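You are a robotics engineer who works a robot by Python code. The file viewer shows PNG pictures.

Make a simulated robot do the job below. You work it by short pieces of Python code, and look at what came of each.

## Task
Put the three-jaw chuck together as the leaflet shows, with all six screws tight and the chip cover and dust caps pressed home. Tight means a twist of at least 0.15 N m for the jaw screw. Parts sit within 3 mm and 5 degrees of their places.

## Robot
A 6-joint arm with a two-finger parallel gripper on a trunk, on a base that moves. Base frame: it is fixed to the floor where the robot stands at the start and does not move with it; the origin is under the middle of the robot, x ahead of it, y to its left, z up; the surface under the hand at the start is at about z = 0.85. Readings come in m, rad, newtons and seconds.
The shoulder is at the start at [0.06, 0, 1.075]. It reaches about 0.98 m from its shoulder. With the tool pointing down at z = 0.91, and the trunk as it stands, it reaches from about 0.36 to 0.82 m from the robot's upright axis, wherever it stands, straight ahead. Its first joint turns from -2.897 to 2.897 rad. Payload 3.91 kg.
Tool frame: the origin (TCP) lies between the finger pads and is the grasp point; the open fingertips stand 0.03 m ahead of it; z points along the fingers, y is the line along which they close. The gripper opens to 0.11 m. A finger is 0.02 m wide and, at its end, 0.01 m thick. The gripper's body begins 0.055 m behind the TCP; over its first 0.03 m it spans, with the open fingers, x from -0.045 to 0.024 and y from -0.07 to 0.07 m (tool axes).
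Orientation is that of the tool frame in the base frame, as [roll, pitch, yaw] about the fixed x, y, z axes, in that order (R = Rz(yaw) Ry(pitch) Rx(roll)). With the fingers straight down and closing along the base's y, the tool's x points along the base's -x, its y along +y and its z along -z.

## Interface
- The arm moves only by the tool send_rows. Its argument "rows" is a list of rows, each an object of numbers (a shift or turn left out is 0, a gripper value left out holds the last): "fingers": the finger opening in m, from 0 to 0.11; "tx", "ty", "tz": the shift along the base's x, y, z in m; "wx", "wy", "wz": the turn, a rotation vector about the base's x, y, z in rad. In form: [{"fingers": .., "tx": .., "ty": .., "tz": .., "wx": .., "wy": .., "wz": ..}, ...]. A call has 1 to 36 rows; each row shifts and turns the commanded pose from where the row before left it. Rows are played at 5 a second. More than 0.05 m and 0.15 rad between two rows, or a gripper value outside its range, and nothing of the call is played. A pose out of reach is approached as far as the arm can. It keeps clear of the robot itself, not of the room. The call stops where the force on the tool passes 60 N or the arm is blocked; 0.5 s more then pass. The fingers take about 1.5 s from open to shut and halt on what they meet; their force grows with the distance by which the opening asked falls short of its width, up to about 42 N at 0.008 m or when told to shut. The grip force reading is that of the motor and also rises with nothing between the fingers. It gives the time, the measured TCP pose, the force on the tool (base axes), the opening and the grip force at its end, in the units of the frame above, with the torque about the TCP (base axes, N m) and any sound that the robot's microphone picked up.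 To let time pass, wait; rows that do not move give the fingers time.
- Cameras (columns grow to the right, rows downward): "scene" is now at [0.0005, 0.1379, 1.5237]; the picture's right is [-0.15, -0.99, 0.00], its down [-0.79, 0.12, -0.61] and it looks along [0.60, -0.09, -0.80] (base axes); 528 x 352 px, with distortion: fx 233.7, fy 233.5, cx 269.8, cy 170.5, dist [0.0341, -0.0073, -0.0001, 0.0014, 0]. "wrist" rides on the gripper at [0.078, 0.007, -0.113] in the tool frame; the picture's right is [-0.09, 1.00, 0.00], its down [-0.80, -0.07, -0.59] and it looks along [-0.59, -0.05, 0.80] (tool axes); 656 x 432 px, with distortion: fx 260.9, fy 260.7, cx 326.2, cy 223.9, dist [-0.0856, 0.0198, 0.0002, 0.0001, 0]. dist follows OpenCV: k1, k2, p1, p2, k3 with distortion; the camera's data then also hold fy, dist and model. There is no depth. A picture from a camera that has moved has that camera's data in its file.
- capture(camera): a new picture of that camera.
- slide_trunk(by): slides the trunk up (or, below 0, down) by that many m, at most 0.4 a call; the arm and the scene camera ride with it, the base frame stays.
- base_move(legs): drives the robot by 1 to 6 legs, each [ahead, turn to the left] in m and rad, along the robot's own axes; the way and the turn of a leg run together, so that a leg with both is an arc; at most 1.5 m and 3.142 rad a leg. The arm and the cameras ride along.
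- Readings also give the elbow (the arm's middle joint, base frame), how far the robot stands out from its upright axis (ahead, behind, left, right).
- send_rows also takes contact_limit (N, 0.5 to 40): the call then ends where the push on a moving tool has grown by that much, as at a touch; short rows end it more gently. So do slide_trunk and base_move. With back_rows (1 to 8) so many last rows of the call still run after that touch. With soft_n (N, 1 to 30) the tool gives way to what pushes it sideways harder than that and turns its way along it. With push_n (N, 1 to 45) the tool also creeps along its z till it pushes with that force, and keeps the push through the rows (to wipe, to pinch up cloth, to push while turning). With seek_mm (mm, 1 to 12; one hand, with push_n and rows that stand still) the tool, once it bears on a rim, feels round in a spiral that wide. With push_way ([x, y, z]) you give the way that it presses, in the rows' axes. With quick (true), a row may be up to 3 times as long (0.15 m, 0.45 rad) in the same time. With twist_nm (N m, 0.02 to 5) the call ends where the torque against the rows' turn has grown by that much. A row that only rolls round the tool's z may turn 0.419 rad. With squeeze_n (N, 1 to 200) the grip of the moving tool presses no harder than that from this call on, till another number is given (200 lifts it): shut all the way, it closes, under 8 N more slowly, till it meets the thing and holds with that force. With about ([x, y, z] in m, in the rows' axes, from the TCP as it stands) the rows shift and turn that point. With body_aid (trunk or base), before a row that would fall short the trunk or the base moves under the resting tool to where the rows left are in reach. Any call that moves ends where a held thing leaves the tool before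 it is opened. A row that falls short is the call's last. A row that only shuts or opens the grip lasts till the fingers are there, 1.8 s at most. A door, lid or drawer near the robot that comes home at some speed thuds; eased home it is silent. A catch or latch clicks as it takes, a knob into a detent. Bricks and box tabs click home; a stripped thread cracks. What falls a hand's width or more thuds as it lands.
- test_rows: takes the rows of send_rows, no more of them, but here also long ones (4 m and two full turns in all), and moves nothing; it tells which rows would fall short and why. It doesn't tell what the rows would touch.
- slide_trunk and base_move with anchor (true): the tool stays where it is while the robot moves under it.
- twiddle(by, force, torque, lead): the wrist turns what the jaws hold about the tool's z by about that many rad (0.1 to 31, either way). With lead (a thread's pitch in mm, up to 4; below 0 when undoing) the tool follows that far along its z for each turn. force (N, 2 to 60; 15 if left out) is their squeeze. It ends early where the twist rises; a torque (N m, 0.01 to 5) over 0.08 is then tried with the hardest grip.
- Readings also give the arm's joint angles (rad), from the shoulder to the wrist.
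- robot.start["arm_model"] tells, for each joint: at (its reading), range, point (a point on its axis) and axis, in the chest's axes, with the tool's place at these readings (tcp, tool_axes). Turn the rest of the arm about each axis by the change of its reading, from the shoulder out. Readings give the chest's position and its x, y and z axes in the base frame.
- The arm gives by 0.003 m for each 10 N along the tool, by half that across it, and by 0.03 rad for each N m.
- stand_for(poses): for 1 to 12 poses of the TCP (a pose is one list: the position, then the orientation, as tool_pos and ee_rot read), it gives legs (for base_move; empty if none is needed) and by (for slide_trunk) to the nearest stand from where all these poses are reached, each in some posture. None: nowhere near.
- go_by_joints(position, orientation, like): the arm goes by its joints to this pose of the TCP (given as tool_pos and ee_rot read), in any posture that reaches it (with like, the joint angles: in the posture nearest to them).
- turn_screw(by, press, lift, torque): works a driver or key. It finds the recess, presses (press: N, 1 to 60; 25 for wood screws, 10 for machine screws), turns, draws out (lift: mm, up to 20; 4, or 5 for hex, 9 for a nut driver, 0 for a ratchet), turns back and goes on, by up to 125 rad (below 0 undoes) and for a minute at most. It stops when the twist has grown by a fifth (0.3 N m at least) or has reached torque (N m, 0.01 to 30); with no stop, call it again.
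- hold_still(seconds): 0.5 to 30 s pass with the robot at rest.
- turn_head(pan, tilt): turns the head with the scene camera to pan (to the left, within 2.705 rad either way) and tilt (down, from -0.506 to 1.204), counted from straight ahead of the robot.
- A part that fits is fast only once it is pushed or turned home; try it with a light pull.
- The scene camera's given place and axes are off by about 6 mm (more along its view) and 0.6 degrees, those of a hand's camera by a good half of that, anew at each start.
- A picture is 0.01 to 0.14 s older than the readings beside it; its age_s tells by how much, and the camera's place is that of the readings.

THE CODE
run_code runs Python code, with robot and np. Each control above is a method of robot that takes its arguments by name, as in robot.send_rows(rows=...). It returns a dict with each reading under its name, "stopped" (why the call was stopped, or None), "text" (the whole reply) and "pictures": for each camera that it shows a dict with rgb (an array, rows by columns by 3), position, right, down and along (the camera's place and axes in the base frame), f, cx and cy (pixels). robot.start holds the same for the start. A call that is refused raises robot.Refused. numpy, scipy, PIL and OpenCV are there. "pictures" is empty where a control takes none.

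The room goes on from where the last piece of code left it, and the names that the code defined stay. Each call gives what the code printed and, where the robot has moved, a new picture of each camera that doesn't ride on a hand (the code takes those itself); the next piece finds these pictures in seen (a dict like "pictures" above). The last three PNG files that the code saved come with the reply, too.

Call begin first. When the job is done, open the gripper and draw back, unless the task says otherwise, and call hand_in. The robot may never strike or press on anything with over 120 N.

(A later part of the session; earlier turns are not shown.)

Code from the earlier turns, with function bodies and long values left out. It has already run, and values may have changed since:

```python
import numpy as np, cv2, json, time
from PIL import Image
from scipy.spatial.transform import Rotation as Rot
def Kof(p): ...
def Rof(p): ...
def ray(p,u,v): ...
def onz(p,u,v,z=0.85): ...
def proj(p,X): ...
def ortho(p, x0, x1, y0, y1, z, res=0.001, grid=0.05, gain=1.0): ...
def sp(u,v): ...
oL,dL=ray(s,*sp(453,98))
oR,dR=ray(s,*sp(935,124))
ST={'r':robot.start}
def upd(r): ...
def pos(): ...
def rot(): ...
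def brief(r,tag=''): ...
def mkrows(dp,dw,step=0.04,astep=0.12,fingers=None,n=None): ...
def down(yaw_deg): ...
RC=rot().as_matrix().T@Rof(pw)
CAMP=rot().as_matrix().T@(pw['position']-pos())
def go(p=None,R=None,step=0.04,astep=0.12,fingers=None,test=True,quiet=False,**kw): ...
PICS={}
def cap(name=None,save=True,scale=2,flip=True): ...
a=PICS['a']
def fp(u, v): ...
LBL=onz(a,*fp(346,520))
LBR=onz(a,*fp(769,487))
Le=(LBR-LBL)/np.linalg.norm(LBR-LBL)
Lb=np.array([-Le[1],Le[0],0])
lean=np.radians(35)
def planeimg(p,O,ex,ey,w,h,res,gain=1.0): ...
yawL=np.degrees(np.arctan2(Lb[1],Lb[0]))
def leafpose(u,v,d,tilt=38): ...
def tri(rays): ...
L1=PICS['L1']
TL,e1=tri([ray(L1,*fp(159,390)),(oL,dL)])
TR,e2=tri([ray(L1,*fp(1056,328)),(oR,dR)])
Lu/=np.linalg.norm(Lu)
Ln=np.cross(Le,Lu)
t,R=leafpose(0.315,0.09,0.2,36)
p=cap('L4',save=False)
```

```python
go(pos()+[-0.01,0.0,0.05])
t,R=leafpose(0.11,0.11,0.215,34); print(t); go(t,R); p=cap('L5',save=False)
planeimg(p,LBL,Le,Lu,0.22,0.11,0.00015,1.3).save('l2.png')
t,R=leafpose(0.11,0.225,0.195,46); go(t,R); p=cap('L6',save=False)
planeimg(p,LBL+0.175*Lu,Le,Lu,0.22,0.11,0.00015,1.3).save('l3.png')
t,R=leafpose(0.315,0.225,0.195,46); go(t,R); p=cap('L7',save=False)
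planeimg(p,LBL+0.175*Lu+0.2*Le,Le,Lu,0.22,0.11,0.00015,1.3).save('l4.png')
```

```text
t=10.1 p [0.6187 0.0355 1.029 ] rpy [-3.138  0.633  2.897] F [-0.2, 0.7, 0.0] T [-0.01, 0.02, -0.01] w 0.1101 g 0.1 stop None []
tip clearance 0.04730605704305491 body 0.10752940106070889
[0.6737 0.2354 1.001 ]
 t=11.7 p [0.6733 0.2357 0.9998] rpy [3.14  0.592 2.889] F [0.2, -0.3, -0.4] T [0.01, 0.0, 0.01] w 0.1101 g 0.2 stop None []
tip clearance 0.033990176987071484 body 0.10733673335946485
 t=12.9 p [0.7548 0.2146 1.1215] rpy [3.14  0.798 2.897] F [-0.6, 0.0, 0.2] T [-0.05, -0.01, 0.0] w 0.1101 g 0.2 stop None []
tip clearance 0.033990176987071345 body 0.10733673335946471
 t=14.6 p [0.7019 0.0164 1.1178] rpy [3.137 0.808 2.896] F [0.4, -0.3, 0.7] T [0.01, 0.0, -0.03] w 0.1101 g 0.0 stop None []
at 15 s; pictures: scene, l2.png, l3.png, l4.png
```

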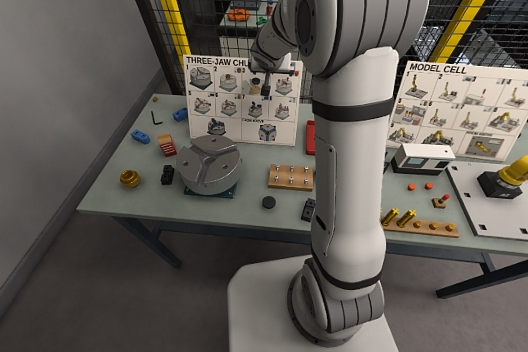

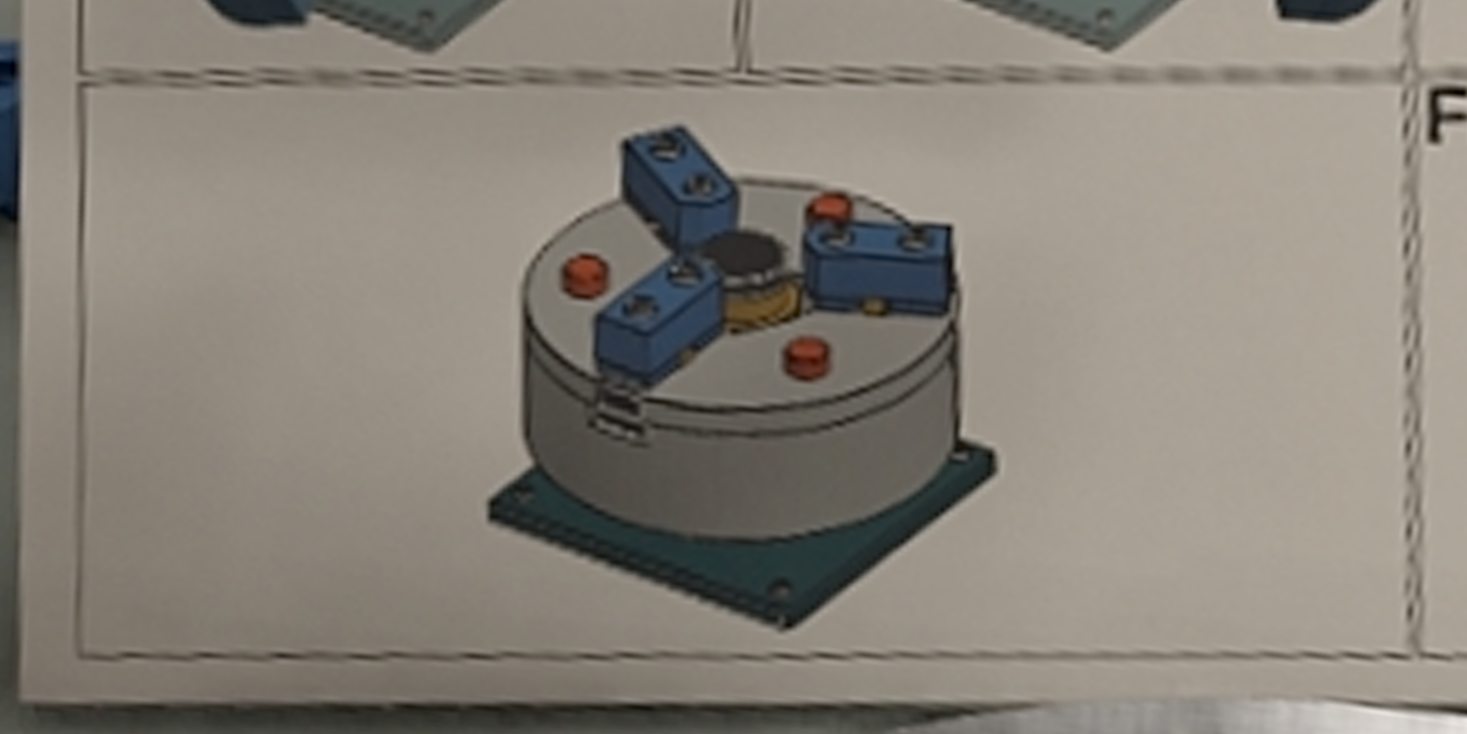

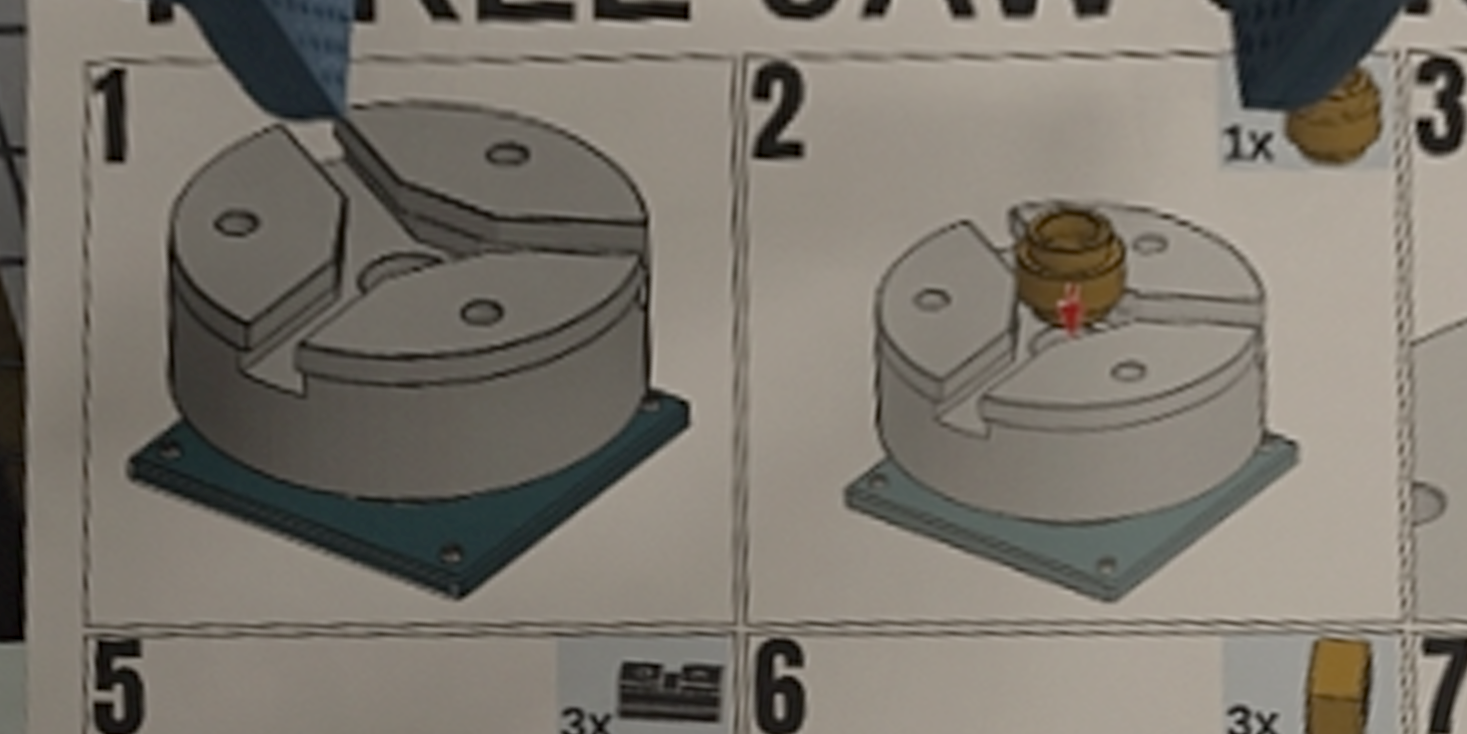

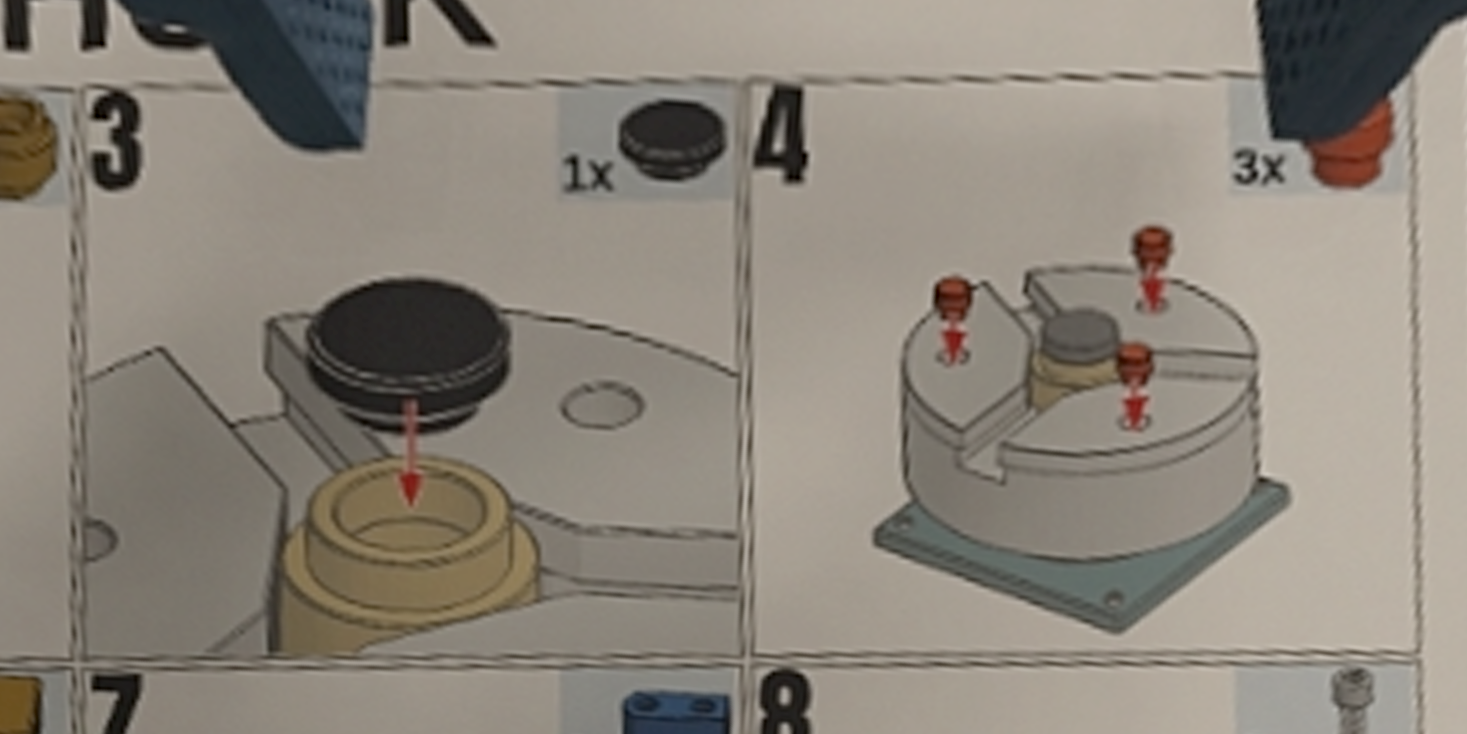

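```python
go([0.62,0.04,1.15])
go([0.52,0.2,1.12],down(-14))
p=cap('S1')
go([0.55,0.45,1.12],down(-14)); p=cap('S2')
R=Rot.from_euler('z',np.radians(10))*Rot.from_euler('y',-np.radians(25))*down(0)
go([0.70,0.5,1.1],R); p=cap('S3')
```

```text
t=15.9 p [0.6186 0.0401 1.1508] rpy [3.137 0.808 2.894] F [-0.3, -0.8, -0.4] T [-0.01, 0.0, -0.04] w 0.1101 g 0.1 stop None []
 t=17.7 p [0.52   0.2002 1.1189] rpy [-3.137  0.003  2.897] F [0.1, 0.8, -0.6] T [-0.01, -0.01, 0.01] w 0.1101 g 0.0 stop None []
 t=19.6 p [0.5514 0.4496 1.1227] rpy [-3.14  -0.007  2.896] F [-0.5, -0.4, 0.6] T [-0.02, -0.01, -0.02] w 0.1101 g 0.0 stop None []
 t=21.3 p [0.7008 0.4993 1.0993] rpy [ 3.14   0.437 -2.969] F [-0.2, -0.4, -1.2] T [-0.01, -0.02, 0.03] w 0.1101 g 0.1 stop None []
at 21 s; pictures: scene, S1.png, S2.png, S3.png
```

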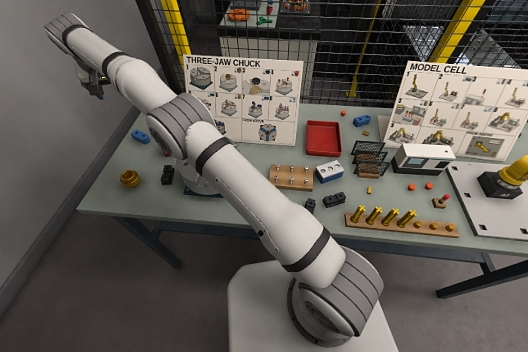

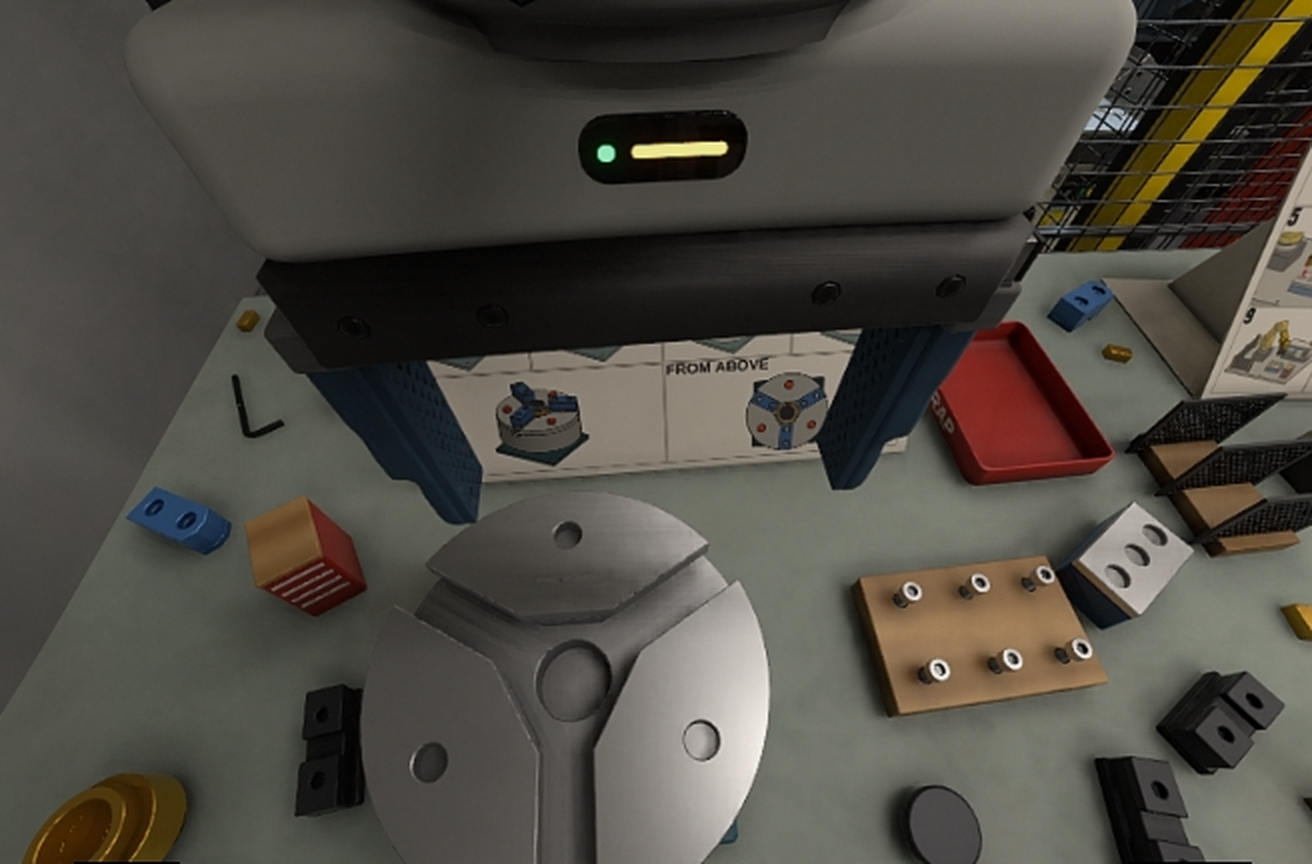

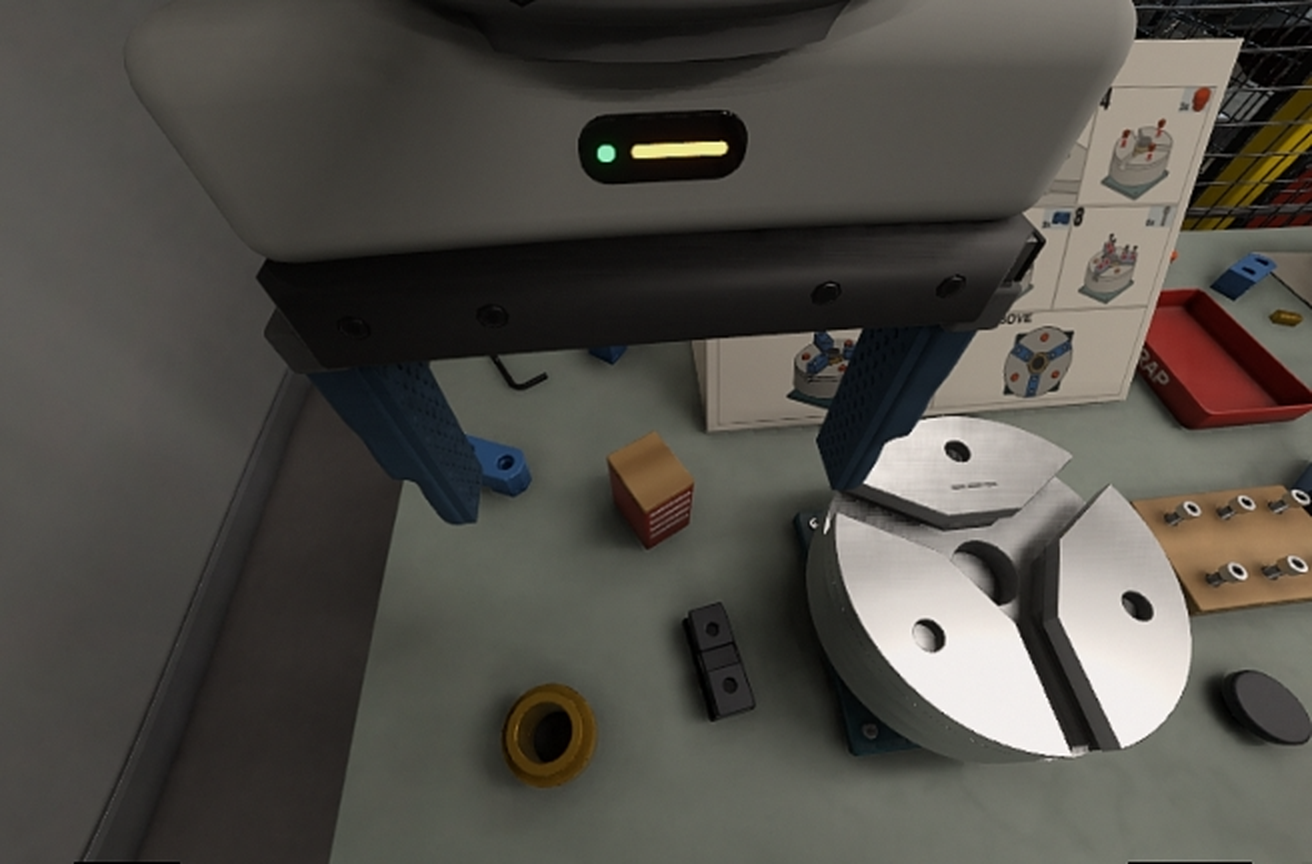

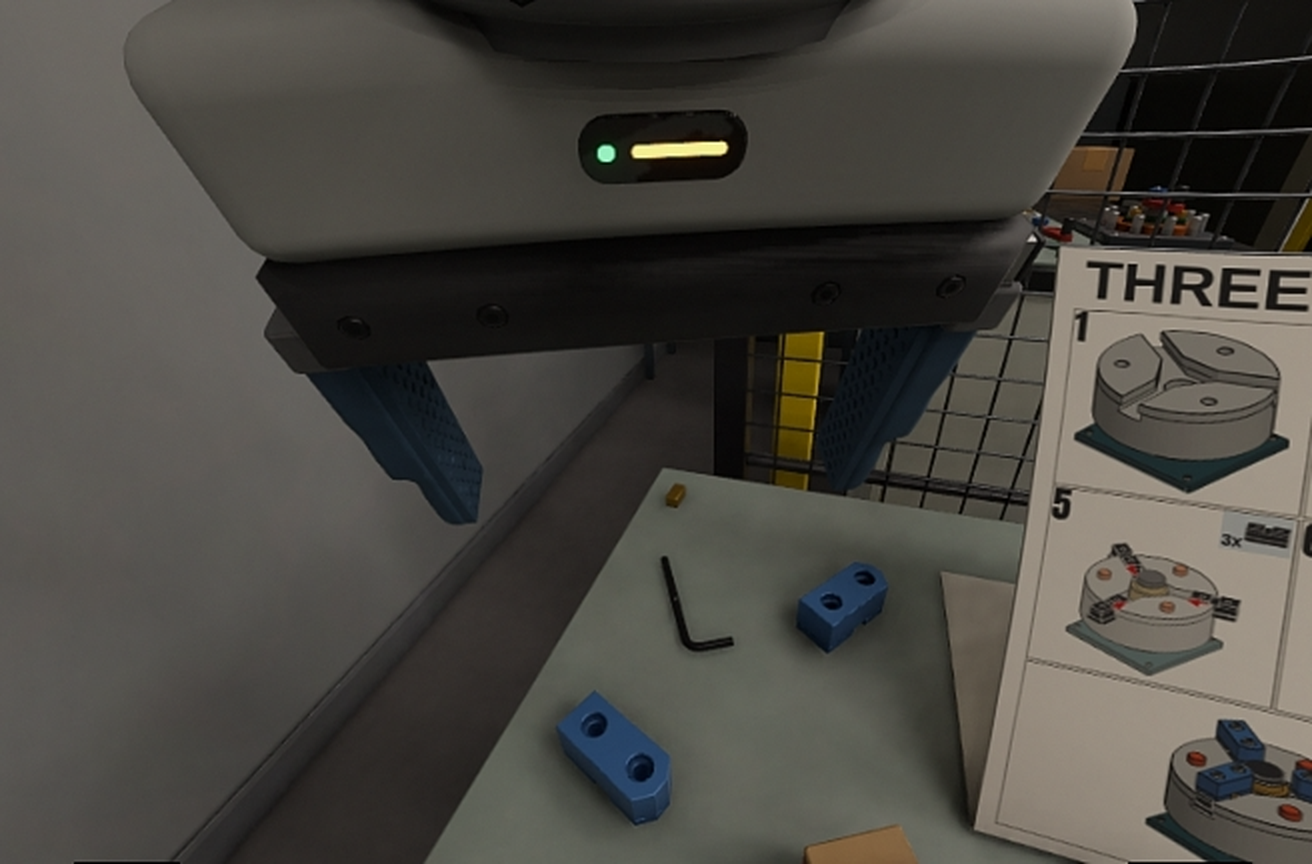

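```python
go([0.58,0.35,1.12],down(0),quiet=True)
def yawnow():
    x=rot().apply([-1,0,0]); return np.degrees(np.arctan2(x[1],x[0]))
def goyaw(p,yaw,tilt=0,**kw):
    # turn through the allowed side of the last joint
    q7=ST['r']['joint angles'][6]; az=np.degrees(np.arctan2(pos()[1]-BASE()[1],pos()[0]-BASE()[0]))
    y0=yawnow(); y0+=360*np.round((az-np.degrees(q7)-y0)/360)
    p0=pos(); p=np.array(p,float)
    az1=np.degrees(np.arctan2(p[1]-BASE()[1],p[0]-BASE()[0]))
    yaw=az1+(yaw-az1+180)%360-180
    n=int(np.ceil(abs(yaw-y0)/150+1e-9))
    for i in range(1,n+1):
        y=y0+(yaw-y0)*i/n
        R=Rot.from_euler('z',np.radians(y))*Rot.from_euler('y',-np.radians(tilt*i/n))*down(0)
        r=go(p0+(p-p0)*i/n,R,astep=0.145,**kw)
    return r
def BASE():
    x,y,h=ST['r']['robot x, y, heading']; return np.array([x+0.06*np.cos(h),y+0.06*np.sin(h),h])
C0=np.array([0.505,0.25])
views=[(-14,0.03,1.08,0),(30,0.02,1.05,0),(75,0.03,1.07,0),(120,0.03,1.06,0),(166,0.03,1.08,0),(100,0.0,1.12,-12),(-14,0.02,1.03,0),(-60,0.04,1.06,0),(-104,0.06,1.08,0),(-135,0.03,1.06,0),(-104,0.0,1.06,20)]
for i,(y,off,z,tl) in enumerate(views):
    xy=C0+off*np.array([np.cos(np.radians(y)),np.sin(np.radians(y))])
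    r=goyaw([xy[0],xy[1],z],y,tl,quiet=True); robot.hold_still(seconds=0.5)
    upd(robot.hold_still(seconds=0.5)); cap('C%d'%i,save=False); print(i,pos(),ST['r']['joint angles'])
def sheet(names,cols=3,flip=True):
    rows=(len(names)+cols-1)//cols
    S=Image.new('RGB',(656*cols,432*rows))
    for i,n in enumerate(names):
        I=Image.fromarray(PICS[n]['rgb']); S.paste(I.rotate(180) if flip else I,((i%cols)*656,(i//cols)*432))
    return S
sheet(['C%d'%i for i in range(11)]).save('sh.png')
```

```text
0 [0.5336 0.2457 1.0795] [-0.478, 0.4, 0.0, 1.669, -0.002, 1.073, 0.719]
1 [0.5228 0.2573 1.0496] [-0.51, 0.422, 0.0, 1.723, -0.003, 0.997, -0.009]
2 [0.5129 0.2797 1.0716] [-0.555, 0.41, 0.0, 1.682, -0.002, 1.056, -0.752]
3 [0.4891 0.2752 1.0589] [-0.571, 0.37, 0.0, 1.777, 0.002, 0.995, -1.525]
4 [0.4771 0.2583 1.0809] [-0.553, 0.302, 0.0, 1.817, 0.002, 1.025, -2.342]
5 [0.5047 0.2495 1.1182] [-0.59, 0.351, 0.0, 1.644, -0.202, 1.236, -1.086]
6 [0.5248 0.246  1.0308] [-0.487, 0.442, 0.0, 1.752, 0.002, 0.958, 0.73]
7 [0.5235 0.2144 1.0602] [-0.435, 0.37, 0.0, 1.775, -0.003, 0.997, 1.487]
8 [0.4903 0.1938 1.0811] [-0.421, 0.26, 0.0, 1.878, -0.003, 1.002, 2.238]
9 [0.4857 0.2278 1.0587] [-0.492, 0.307, 0.0, 1.874, 0.002, 0.956, 2.848]
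10 [0.5053 0.249  1.0608] [-0.602, 0.496, 0.0, 1.611, -0.234, 1.312, 2.506]
at 53 s; pictures: scene, sh.png
```

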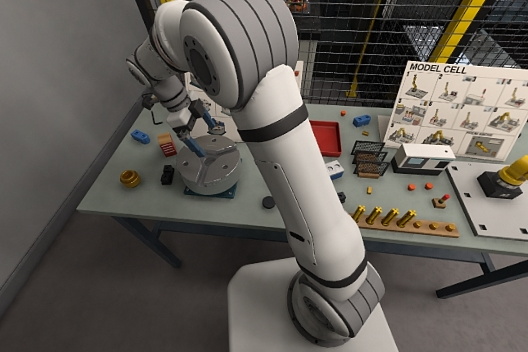

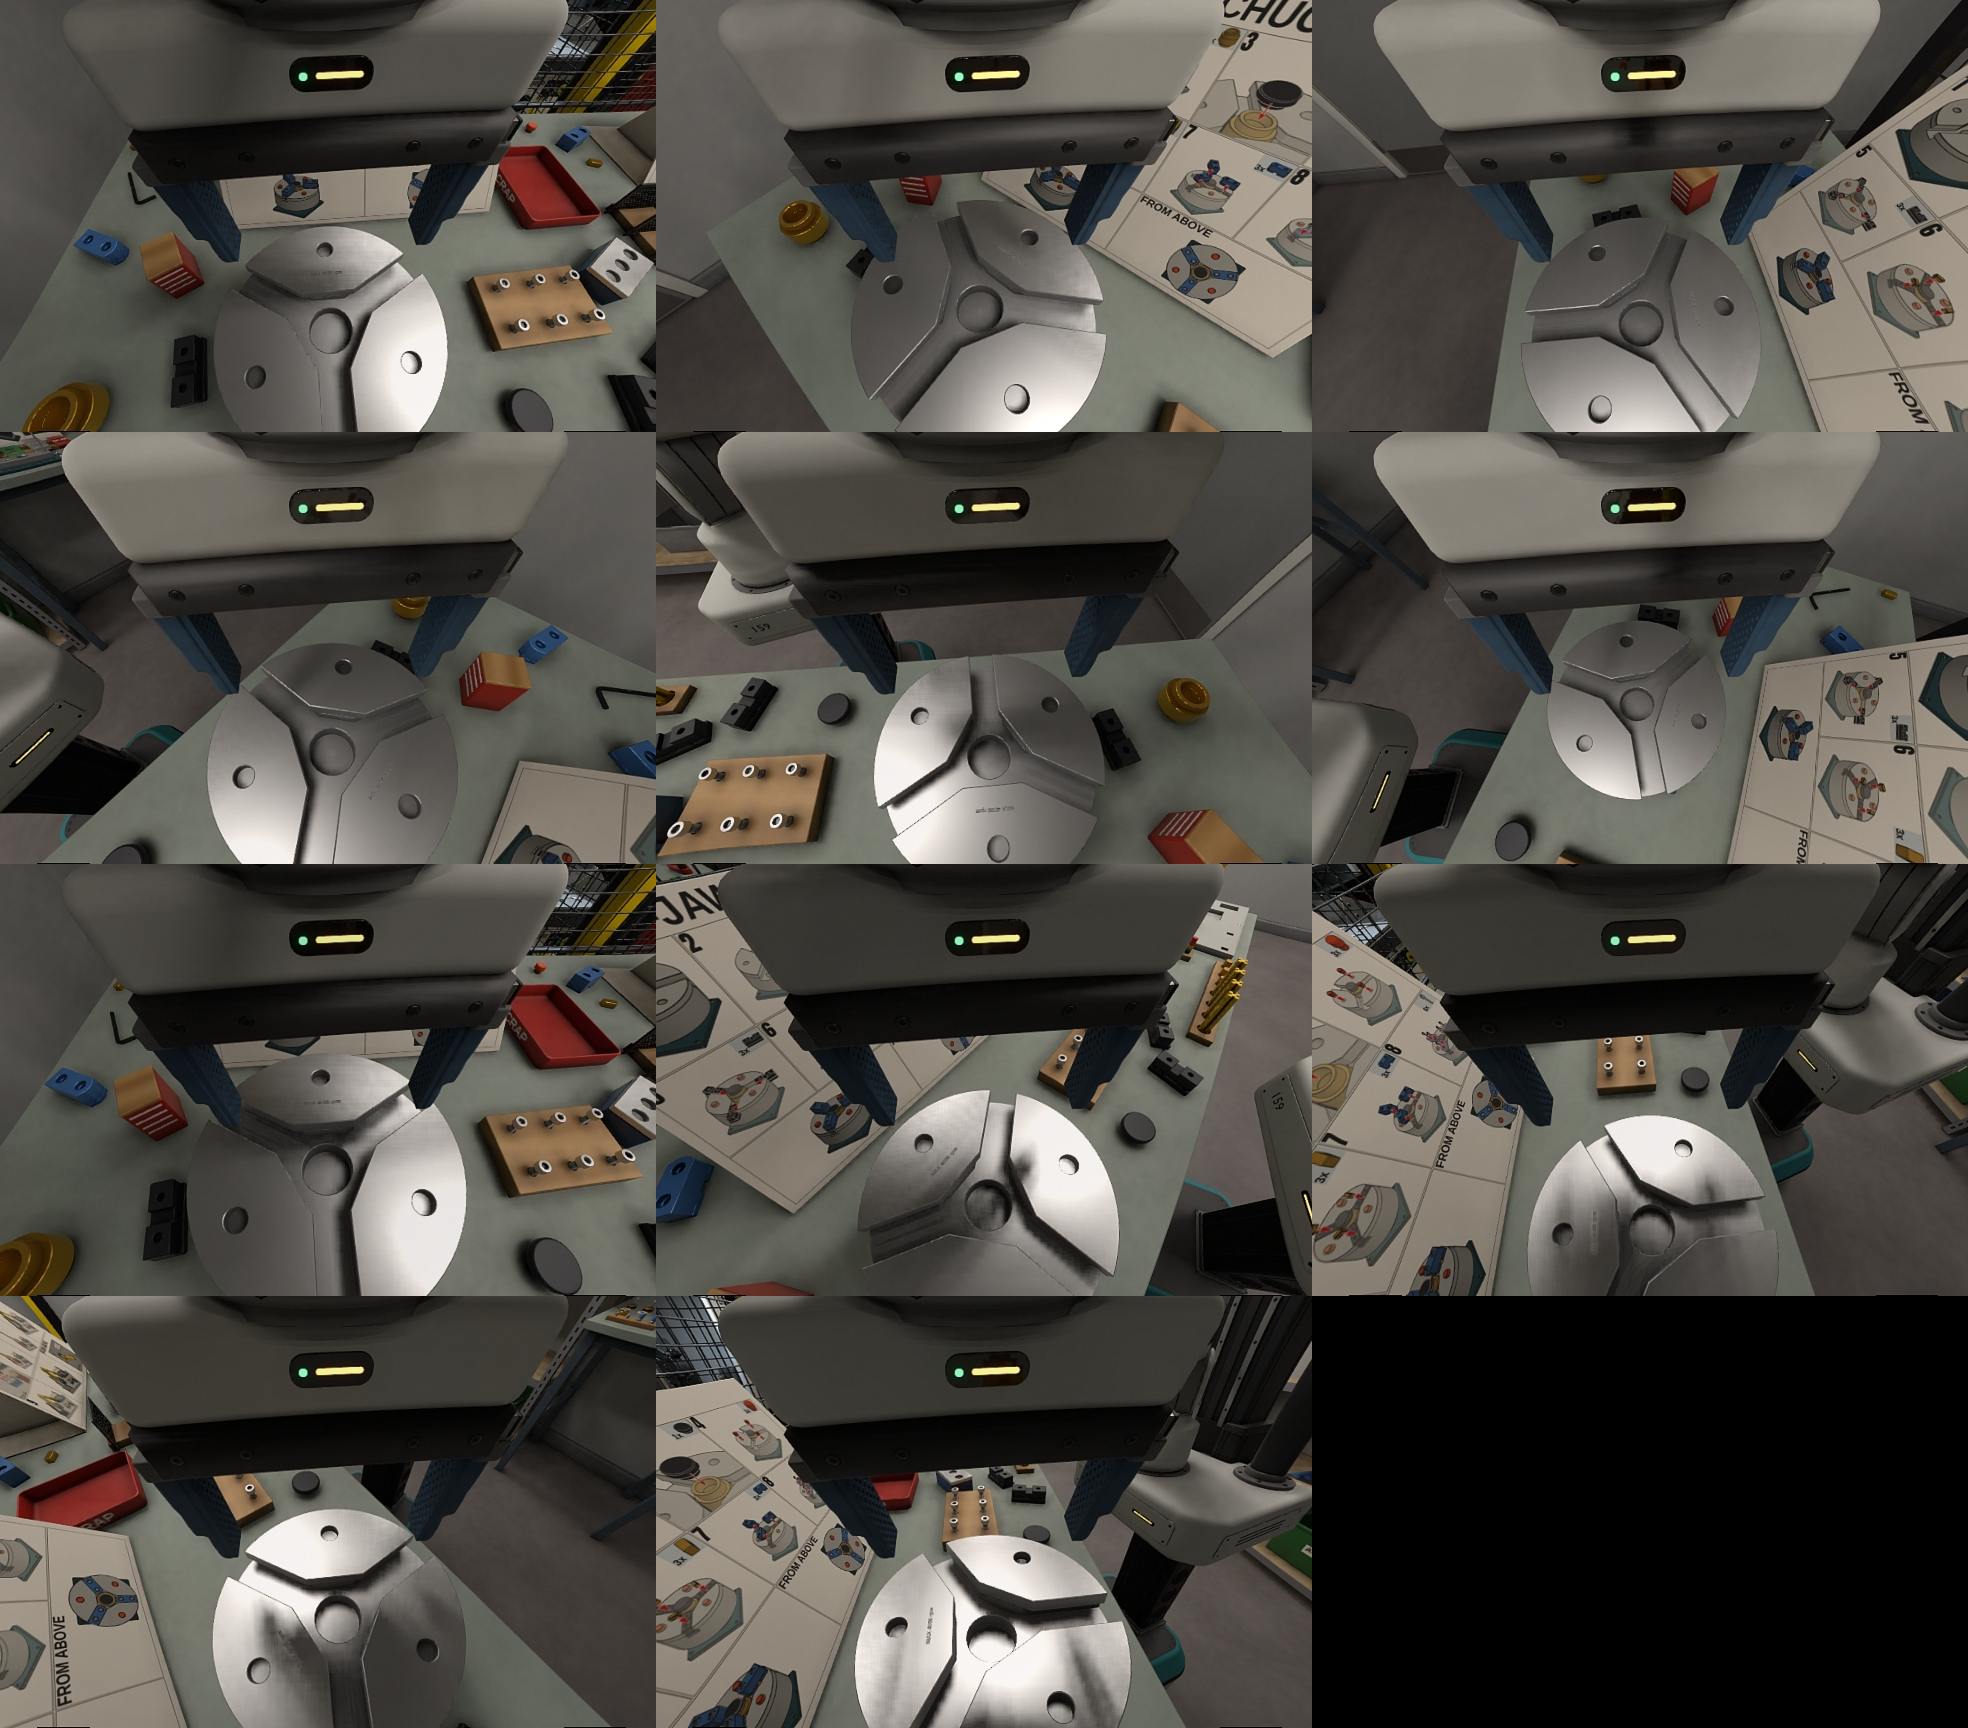

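```python
from scipy.optimize import least_squares
from scipy.ndimage import map_coordinates, gaussian_filter
# check how the picture's pose relates to the reading
for i in range(11):
    p=PICS['C%d'%i]; Rt=p['R'].as_matrix()
    print(Rt.T@(p['position']-p['tcp']), Rot.from_matrix((Rt.T@Rof(p))@RC.T).as_rotvec())
obs={0:{0:(324,249),1:(255,377),2:(411,362)},1:{0:(1029,237),1:(893,284),2:(1016,398)},2:{0:(1723,306),1:(1597,253),2:(1600,409)},
3:{1:(343,667),0:(409,805),2:(243,776)},4:{2:(919,716),1:(1050,704),0:(998,848)},5:{1:(1626,641),0:(1698,721),2:(1584,743)},
6:{0:(320,1077),1:(235,1220),2:(424,1202)},7:{0:(923,1143),2:(1068,1164)},8:{2:(1683,1148),0:(1562,1234)},9:{2:(329,1533),0:(259,1670),1:(427,1650)},10:{2:(1022,1557),0:(896,1626),1:(1060,1706)}}
OB=[(i,k,655-(u%656),431-(v%432)) for i in obs for k,(u,v) in obs[i].items()]
def corr(p,c,e=None):
    # c: shift (3) and turn (3) in the camera's own axes
    R=Rof(p); q=dict(p); q['position']=np.array(p['position'])+R@c[:3]; R2=R@Rot.from_rotvec(c[3:6]).as_matrix()
    if e is not None:
        q['position']=q['position']+e[:3]; R2=Rot.from_rotvec(e[3:6]).as_matrix()@R2
    q['right'],q['down'],q['along']=R2.T; return q
def res(x):
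    H=x[6:].reshape(3,3); out=[]
    for i,k,u,v in OB: out+=list(proj(corr(PICS['C%d'%i],x[:6]),H[k])[0]-[u,v])
    return np.r_[out,x[:3]/0.004*0.5,x[3:6]/0.007*0.5]
x0=np.r_[np.zeros(6),0.57,0.235,0.94,0.49,0.32,0.94,0.46,0.2,0.94]
sol=least_squares(res,x0,x_scale=0.001); print(sol.x[:6],sol.x[6:].reshape(3,3),np.std(sol.fun)); 
cal0=sol.x[:6]; H=sol.x[6:].reshape(3,3); print(H.mean(0),np.linalg.norm(H-H.mean(0),axis=1),np.degrees(np.arctan2(*(H-H.mean(0))[:,1::-1].T)))
c=H.mean(0)
S=Image.new('RGB',(1920,1280))
for j,i in enumerate([0,2,4,5,8,9]):
    S.paste(ortho(corr(PICS['C%d'%i],cal0),c[0]-0.112,c[0]+0.112,c[1]-0.112,c[1]+0.112,c[2],0.00035,grid=0.02),((j%3)*640,(j//3)*640))
S.save('sh.png')
```

```text
[ 0.0779  0.0051 -0.1136] [-0.0024  0.0008  0.0015]
[ 0.0784  0.0067 -0.1129] [-0.0013  0.0053  0.0005]
[ 0.0787  0.0069 -0.1115] [ 0.0011 -0.0011  0.0002]
[ 0.0783  0.0064 -0.1136] [-0.0023  0.0024 -0.0007]
[ 0.0794  0.0079 -0.113 ] [0.0001 0.0014 0.0004]
[ 0.0786  0.0069 -0.1123] [-0.0003 -0.0014  0.0023]
[ 0.0779  0.0053 -0.1127] [ 0.0018 -0.0024 -0.0009]
[ 0.078   0.0085 -0.1133] [-0.002  -0.0006  0.0003]
[ 0.076   0.0079 -0.1128] [-0.0017  0.002  -0.0008]
[ 0.0778  0.0085 -0.1133] [ 0.0006 -0.0004  0.0025]
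[ 0.0768  0.0063 -0.1132] [-0.001   0.0025  0.0008]
[-0.0009 -0.0001 -0.0063 -0.0031 -0.001   0.0057] [[0.5722 0.2348 0.9635]
 [0.4844 0.3209 0.9631]
 [0.4538 0.2017 0.964 ]] 0.6515935841963888
[0.5035 0.2525 0.9635] [0.071  0.071  0.0711] [ -14.3892  105.5574 -134.3874]
at 53 s; pictures: sh.png
```

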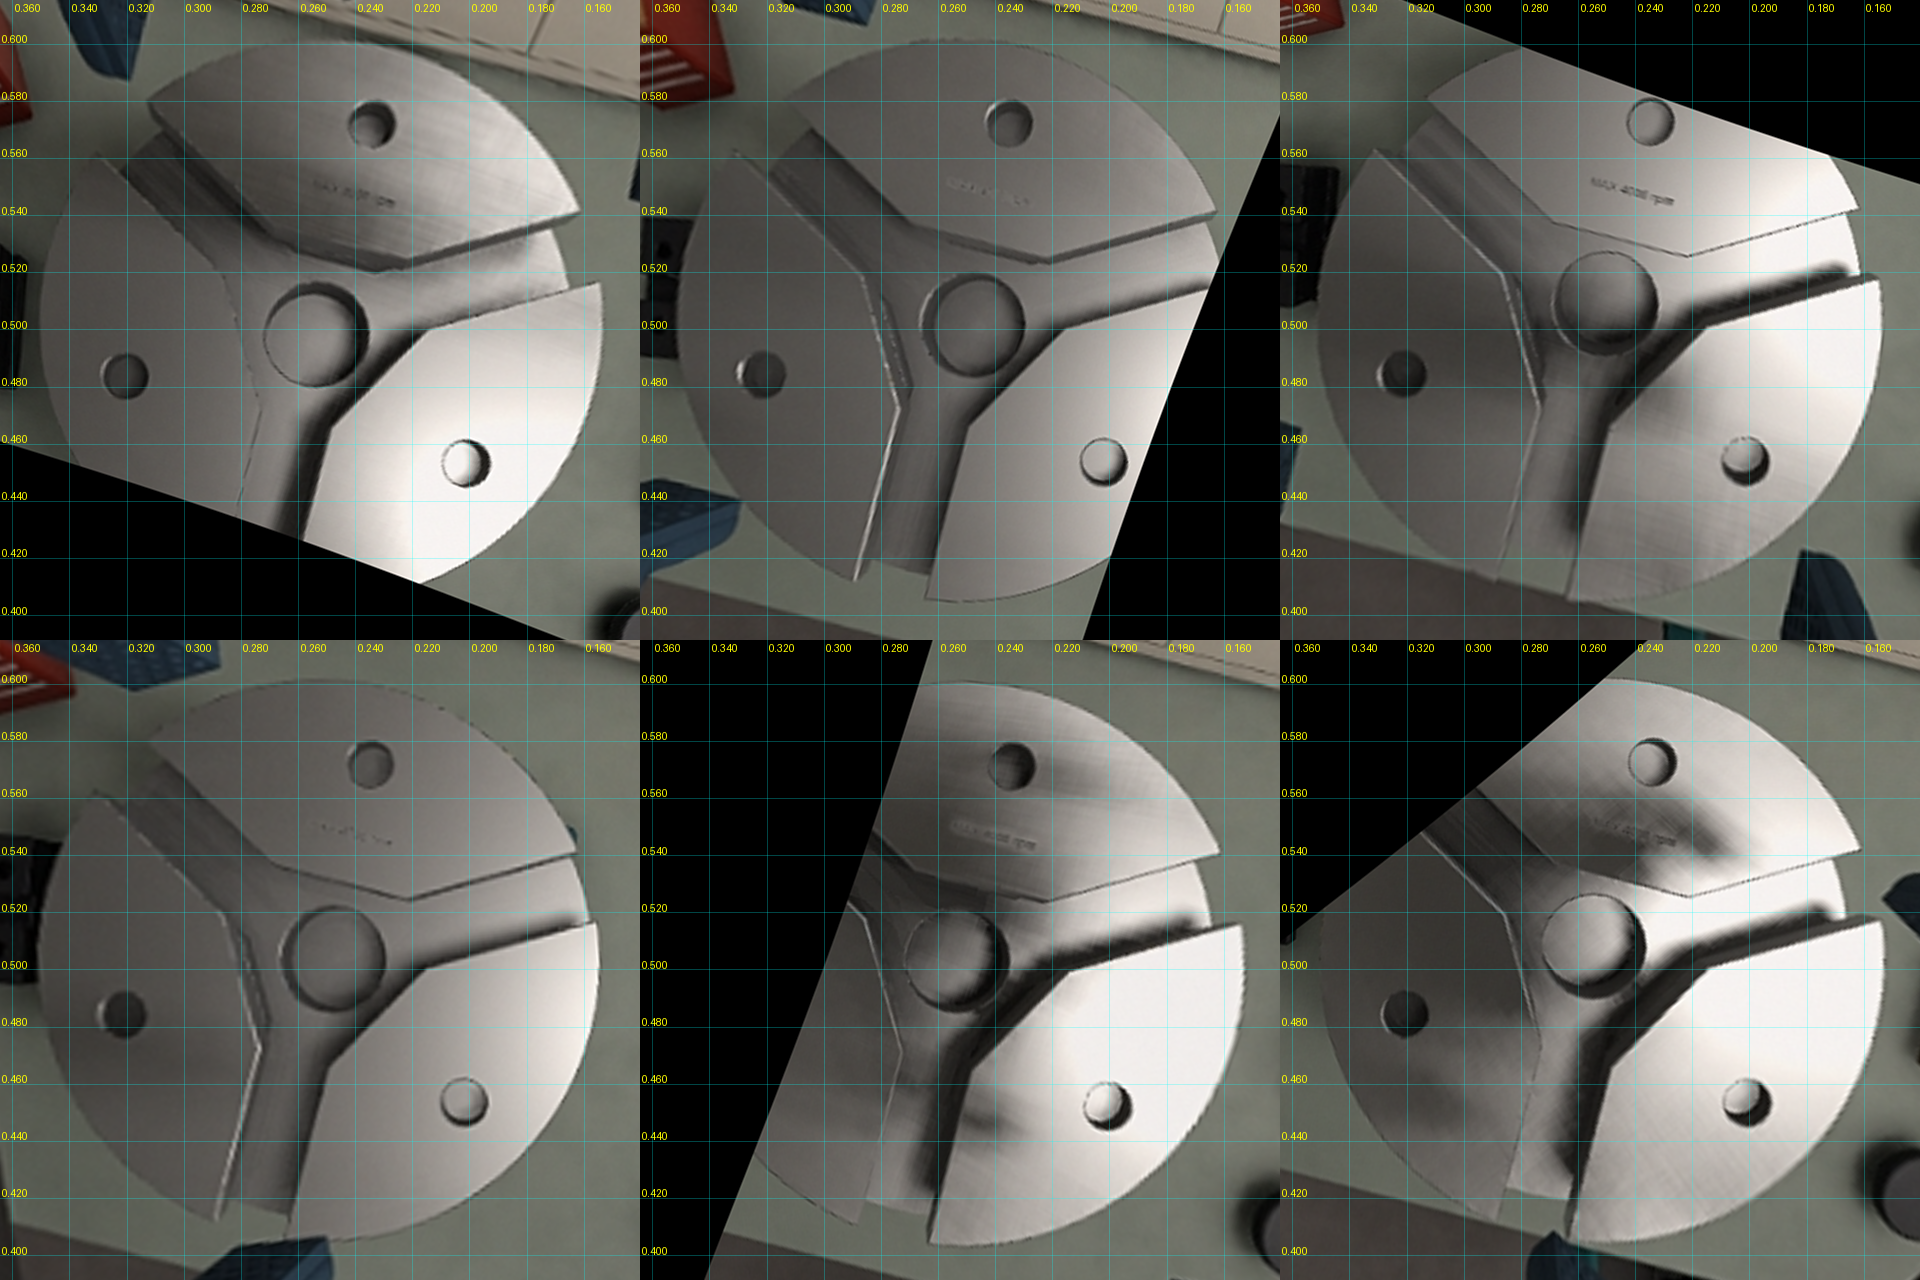

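```python
AM=robot.start['arm_model']
def FK(q,chest=None,axes=None):
    T=np.eye(4)
    for i in range(7):
        ax=np.array(AM['axis'][i],float)
        if np.linalg.norm(ax)<0.5: continue
        ax/=np.linalg.norm(ax); R=Rot.from_rotvec(ax*(q[i]-AM['at'][i])).as_matrix(); pt=np.array(AM['point'][i])
        A=np.eye(4); A[:3,:3]=R; A[:3,3]=pt-R@pt; T=T@A
    E=np.eye(4); E[:3,:3]=np.array(AM['tool_axes']).T; E[:3,3]=AM['tcp']
    T=T@E
    B=np.eye(4); B[:3,3]=[0,0,1.0745] if chest is None else chest
    if axes is not None: B[:3,:3]=np.array(axes).T
    return B@T
def gray(p,sig=0.6):
    key='g%.2f'%sig
    if key not in p: p[key]=gaussian_filter(np.sqrt(p['rgb'].astype(float)+4)*16,(sig,sig,0))
    return p[key]
def edgesearch(p,X,T,rng=2.5,minc=3.0,sig=0.6,mask=None):
    uv=proj(p,X); t=proj(p,X+T*1e-4)-uv; t/=np.linalg.norm(t,axis=1)[:,None]+1e-12; n=np.stack([-t[:,1],t[:,0]],1)
    ss=np.arange(-rng-0.5,rng+0.51,0.25); g=gray(p,sig); prof=0
    for a in (-1,0,1):
        P=uv[:,None,:]+ss[None,:,None]*n[:,None,:]+a*0.7*t[:,None,:]
        prof=prof+np.stack([map_coordinates(g[...,c],[P[...,1],P[...,0]],order=3 if False else 1,mode='nearest') for c in range(3)],-1)/3
    d=np.linalg.norm(prof[:,4:]-prof[:,:-4],axis=-1)/np.sqrt(3); s2=ss[2:-2]
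    k=np.argmax(d,1); ok=(k>0)&(k<len(s2)-1); m=d[np.arange(len(k)),k]
    w=np.clip(d-0.7*m[:,None],0,None)*(np.abs(s2[None]-s2[k][:,None])<1.3); off=(w*s2).sum(1)/(w.sum(1)+1e-9)
    ok&=(m>minc)&(uv[:,0]>4)&(uv[:,0]<651)&(uv[:,1]>4)&(uv[:,1]<427)
    if mask is not None: ok&=mask[np.clip(uv[:,1].astype(int),0,431),np.clip(uv[:,0].astype(int),0,655)]
    return uv+off[:,None]*n,n,ok,m
# mask of the open gripper
M=np.ones((432,656),np.uint8)
poly=np.array([fp(*q) for q in [(100,0),(110,60),(250,330),(290,390),(380,490),(440,535),(495,535),(495,460),(445,375),(830,345),(805,440),(825,500),(870,500),(930,440),(1030,320),(1060,240),(1150,40),(1150,0)]]).astype(np.int32)
cv2.fillPoly(M,[poly],0); MOPEN=M.astype(bool)
def circ(c,r,n=40,a0=0,a1=2*np.pi):
    a=a0+(np.arange(n)+0.5)/n*(a1-a0); return np.array(c)+r*np.stack([np.cos(a),np.sin(a),0*a],1),np.stack([-np.sin(a),np.cos(a),0*a],1)
def seg(a,b,n=12,m=0.08):
    a=np.array(a,float); b=np.array(b,float); s=np.linspace(m,1-m,n)[:,None]; return a+s*(b-a),np.tile((b-a)/(np.linalg.norm(b-a)+1e-12),(n,1))
def cat(L): return np.vstack([l[0] for l in L]),np.vstack([l[1] for l in L])
def U(a): return np.array([np.cos(a),np.sin(a),0.])
def chuck_model(m):
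    cx,cy,z,th,R,rh,Rh,w,d=m[:9]; c=np.array([cx,cy,z]); L=[]
    for k in range(3):
        a=th+k*2*np.pi/3
        L.append(circ(c+Rh*U(a),rh,24)); L.append(circ(c,R,50,a-0.85,a+0.85))
        pts=[]
        for sg in(-1,1):
            b=a+sg*np.pi/3; s0=(d-w*np.sin(np.pi/3))/0.5
            P0=c+s0*U(b)-sg*w*U(b+np.pi/2); P1=c+0.096*U(b)-sg*w*U(b+np.pi/2); L.append(seg(P0,P1,20)); pts.append(P0)
        L.append(seg(pts[0],pts[1],14))
    return cat(L)
m=np.array([0.5035,0.2525,0.9635,np.radians(-14.4),0.0985,0.008,0.071,0.013,0.029])
names=['C%d'%i for i in range(11)]
def bundle(names,m,cal,E,sp_,sr_,rng,model=chuck_model,fixcal=False):
    X,T=model(m); D=[]
    for j,nm in enumerate(names):
        uv,n,ok,_=edgesearch(corr(PICS[nm],cal,E[j]),X,T,rng,mask=MOPEN); D.append((uv,n,ok))
    nm_=len(m)
    def f(x):
        X,_=model(x[:nm_]); out=[]
        for j,nm in enumerate(names):
            uv,n,ok=D[j]; r=((proj(corr(PICS[nm],x[nm_:nm_+6],x[nm_+6+6*j:nm_+12+6*j]),X[ok])-uv[ok])*n[ok]).sum(1)
            out.append(np.sign(r)*np.sqrt(np.log1p((r/0.35)**2))*0.5)
        e=x[nm_+6:].reshape(-1,6)
        return np.r_[np.concatenate(out),(e[:,:3]/sp_).ravel(),(e[:,3:]/sr_).ravel(),x[nm_:nm_+3]/0.005,x[nm_+3:nm_+6]/0.008]
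    s=least_squares(f,np.r_[m,cal,E.ravel()],x_scale=0.001,max_nfev=25)
    return s.x[:nm_],s.x[nm_:nm_+6],s.x[nm_+6:].reshape(-1,6),s
cal=cal0.copy(); E=np.zeros((11,6))
for rng in (3,2,1.5):
    m,cal,E,s=bundle(names,m,cal,E,0.0007,0.0015,rng); print(m,np.degrees(m[3]),cal,s.cost)
print(E*1000)
```

```text
[ 0.5036  0.2521  0.9625 -0.2551  0.098   0.0082  0.0708  0.0125  0.0284] -14.615826622961302 [-0.0011  0.0003 -0.0044  0.0031 -0.0019  0.0095] 350.84421586353744
[ 0.5036  0.2521  0.9626 -0.2552  0.0981  0.0082  0.0708  0.0125  0.0285] -14.622061913035077 [-0.0011  0.0005 -0.0046  0.0033 -0.0019  0.0096] 348.5325435339713
[ 0.5036  0.2521  0.9626 -0.2555  0.0981  0.0082  0.0708  0.0125  0.0285] -14.641442196473779 [-0.0011  0.0004 -0.0046  0.0032 -0.0019  0.0099] 325.46060650974863
[[ 0.6202 -0.1883 -0.2127 -0.329  -0.1707 -1.1701]
 [ 0.4415 -0.1169  0.9787 -0.5375 -0.7929 -0.6354]
 [-0.1386 -0.5019  0.1522 -1.2424 -0.1101 -0.4916]
 [ 0.1351  0.0783 -0.1675 -1.1556  0.4634 -0.5313]
 [-0.5632  0.0721 -0.5722 -1.2095  0.496   1.4093]
 [-0.2021  0.192   0.5184 -0.6572  0.3142  0.9925]
 [-0.4566  0.6642  0.3128 -0.5126  0.5968 -1.5321]
 [-0.6901 -0.6707  0.1106 -0.8301  0.9837  0.3469]
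 [ 0.9094  0.2984 -0.1126  0.2647 -0.6873  0.3615]
 [ 0.0188  0.1124 -0.5161 -0.3984  0.9375  0.3975]
 [-0.0708  0.0653 -0.4909 -1.415  -0.3656  0.7701]]
at 53 s; pictures: none, as the robot has not moved
```

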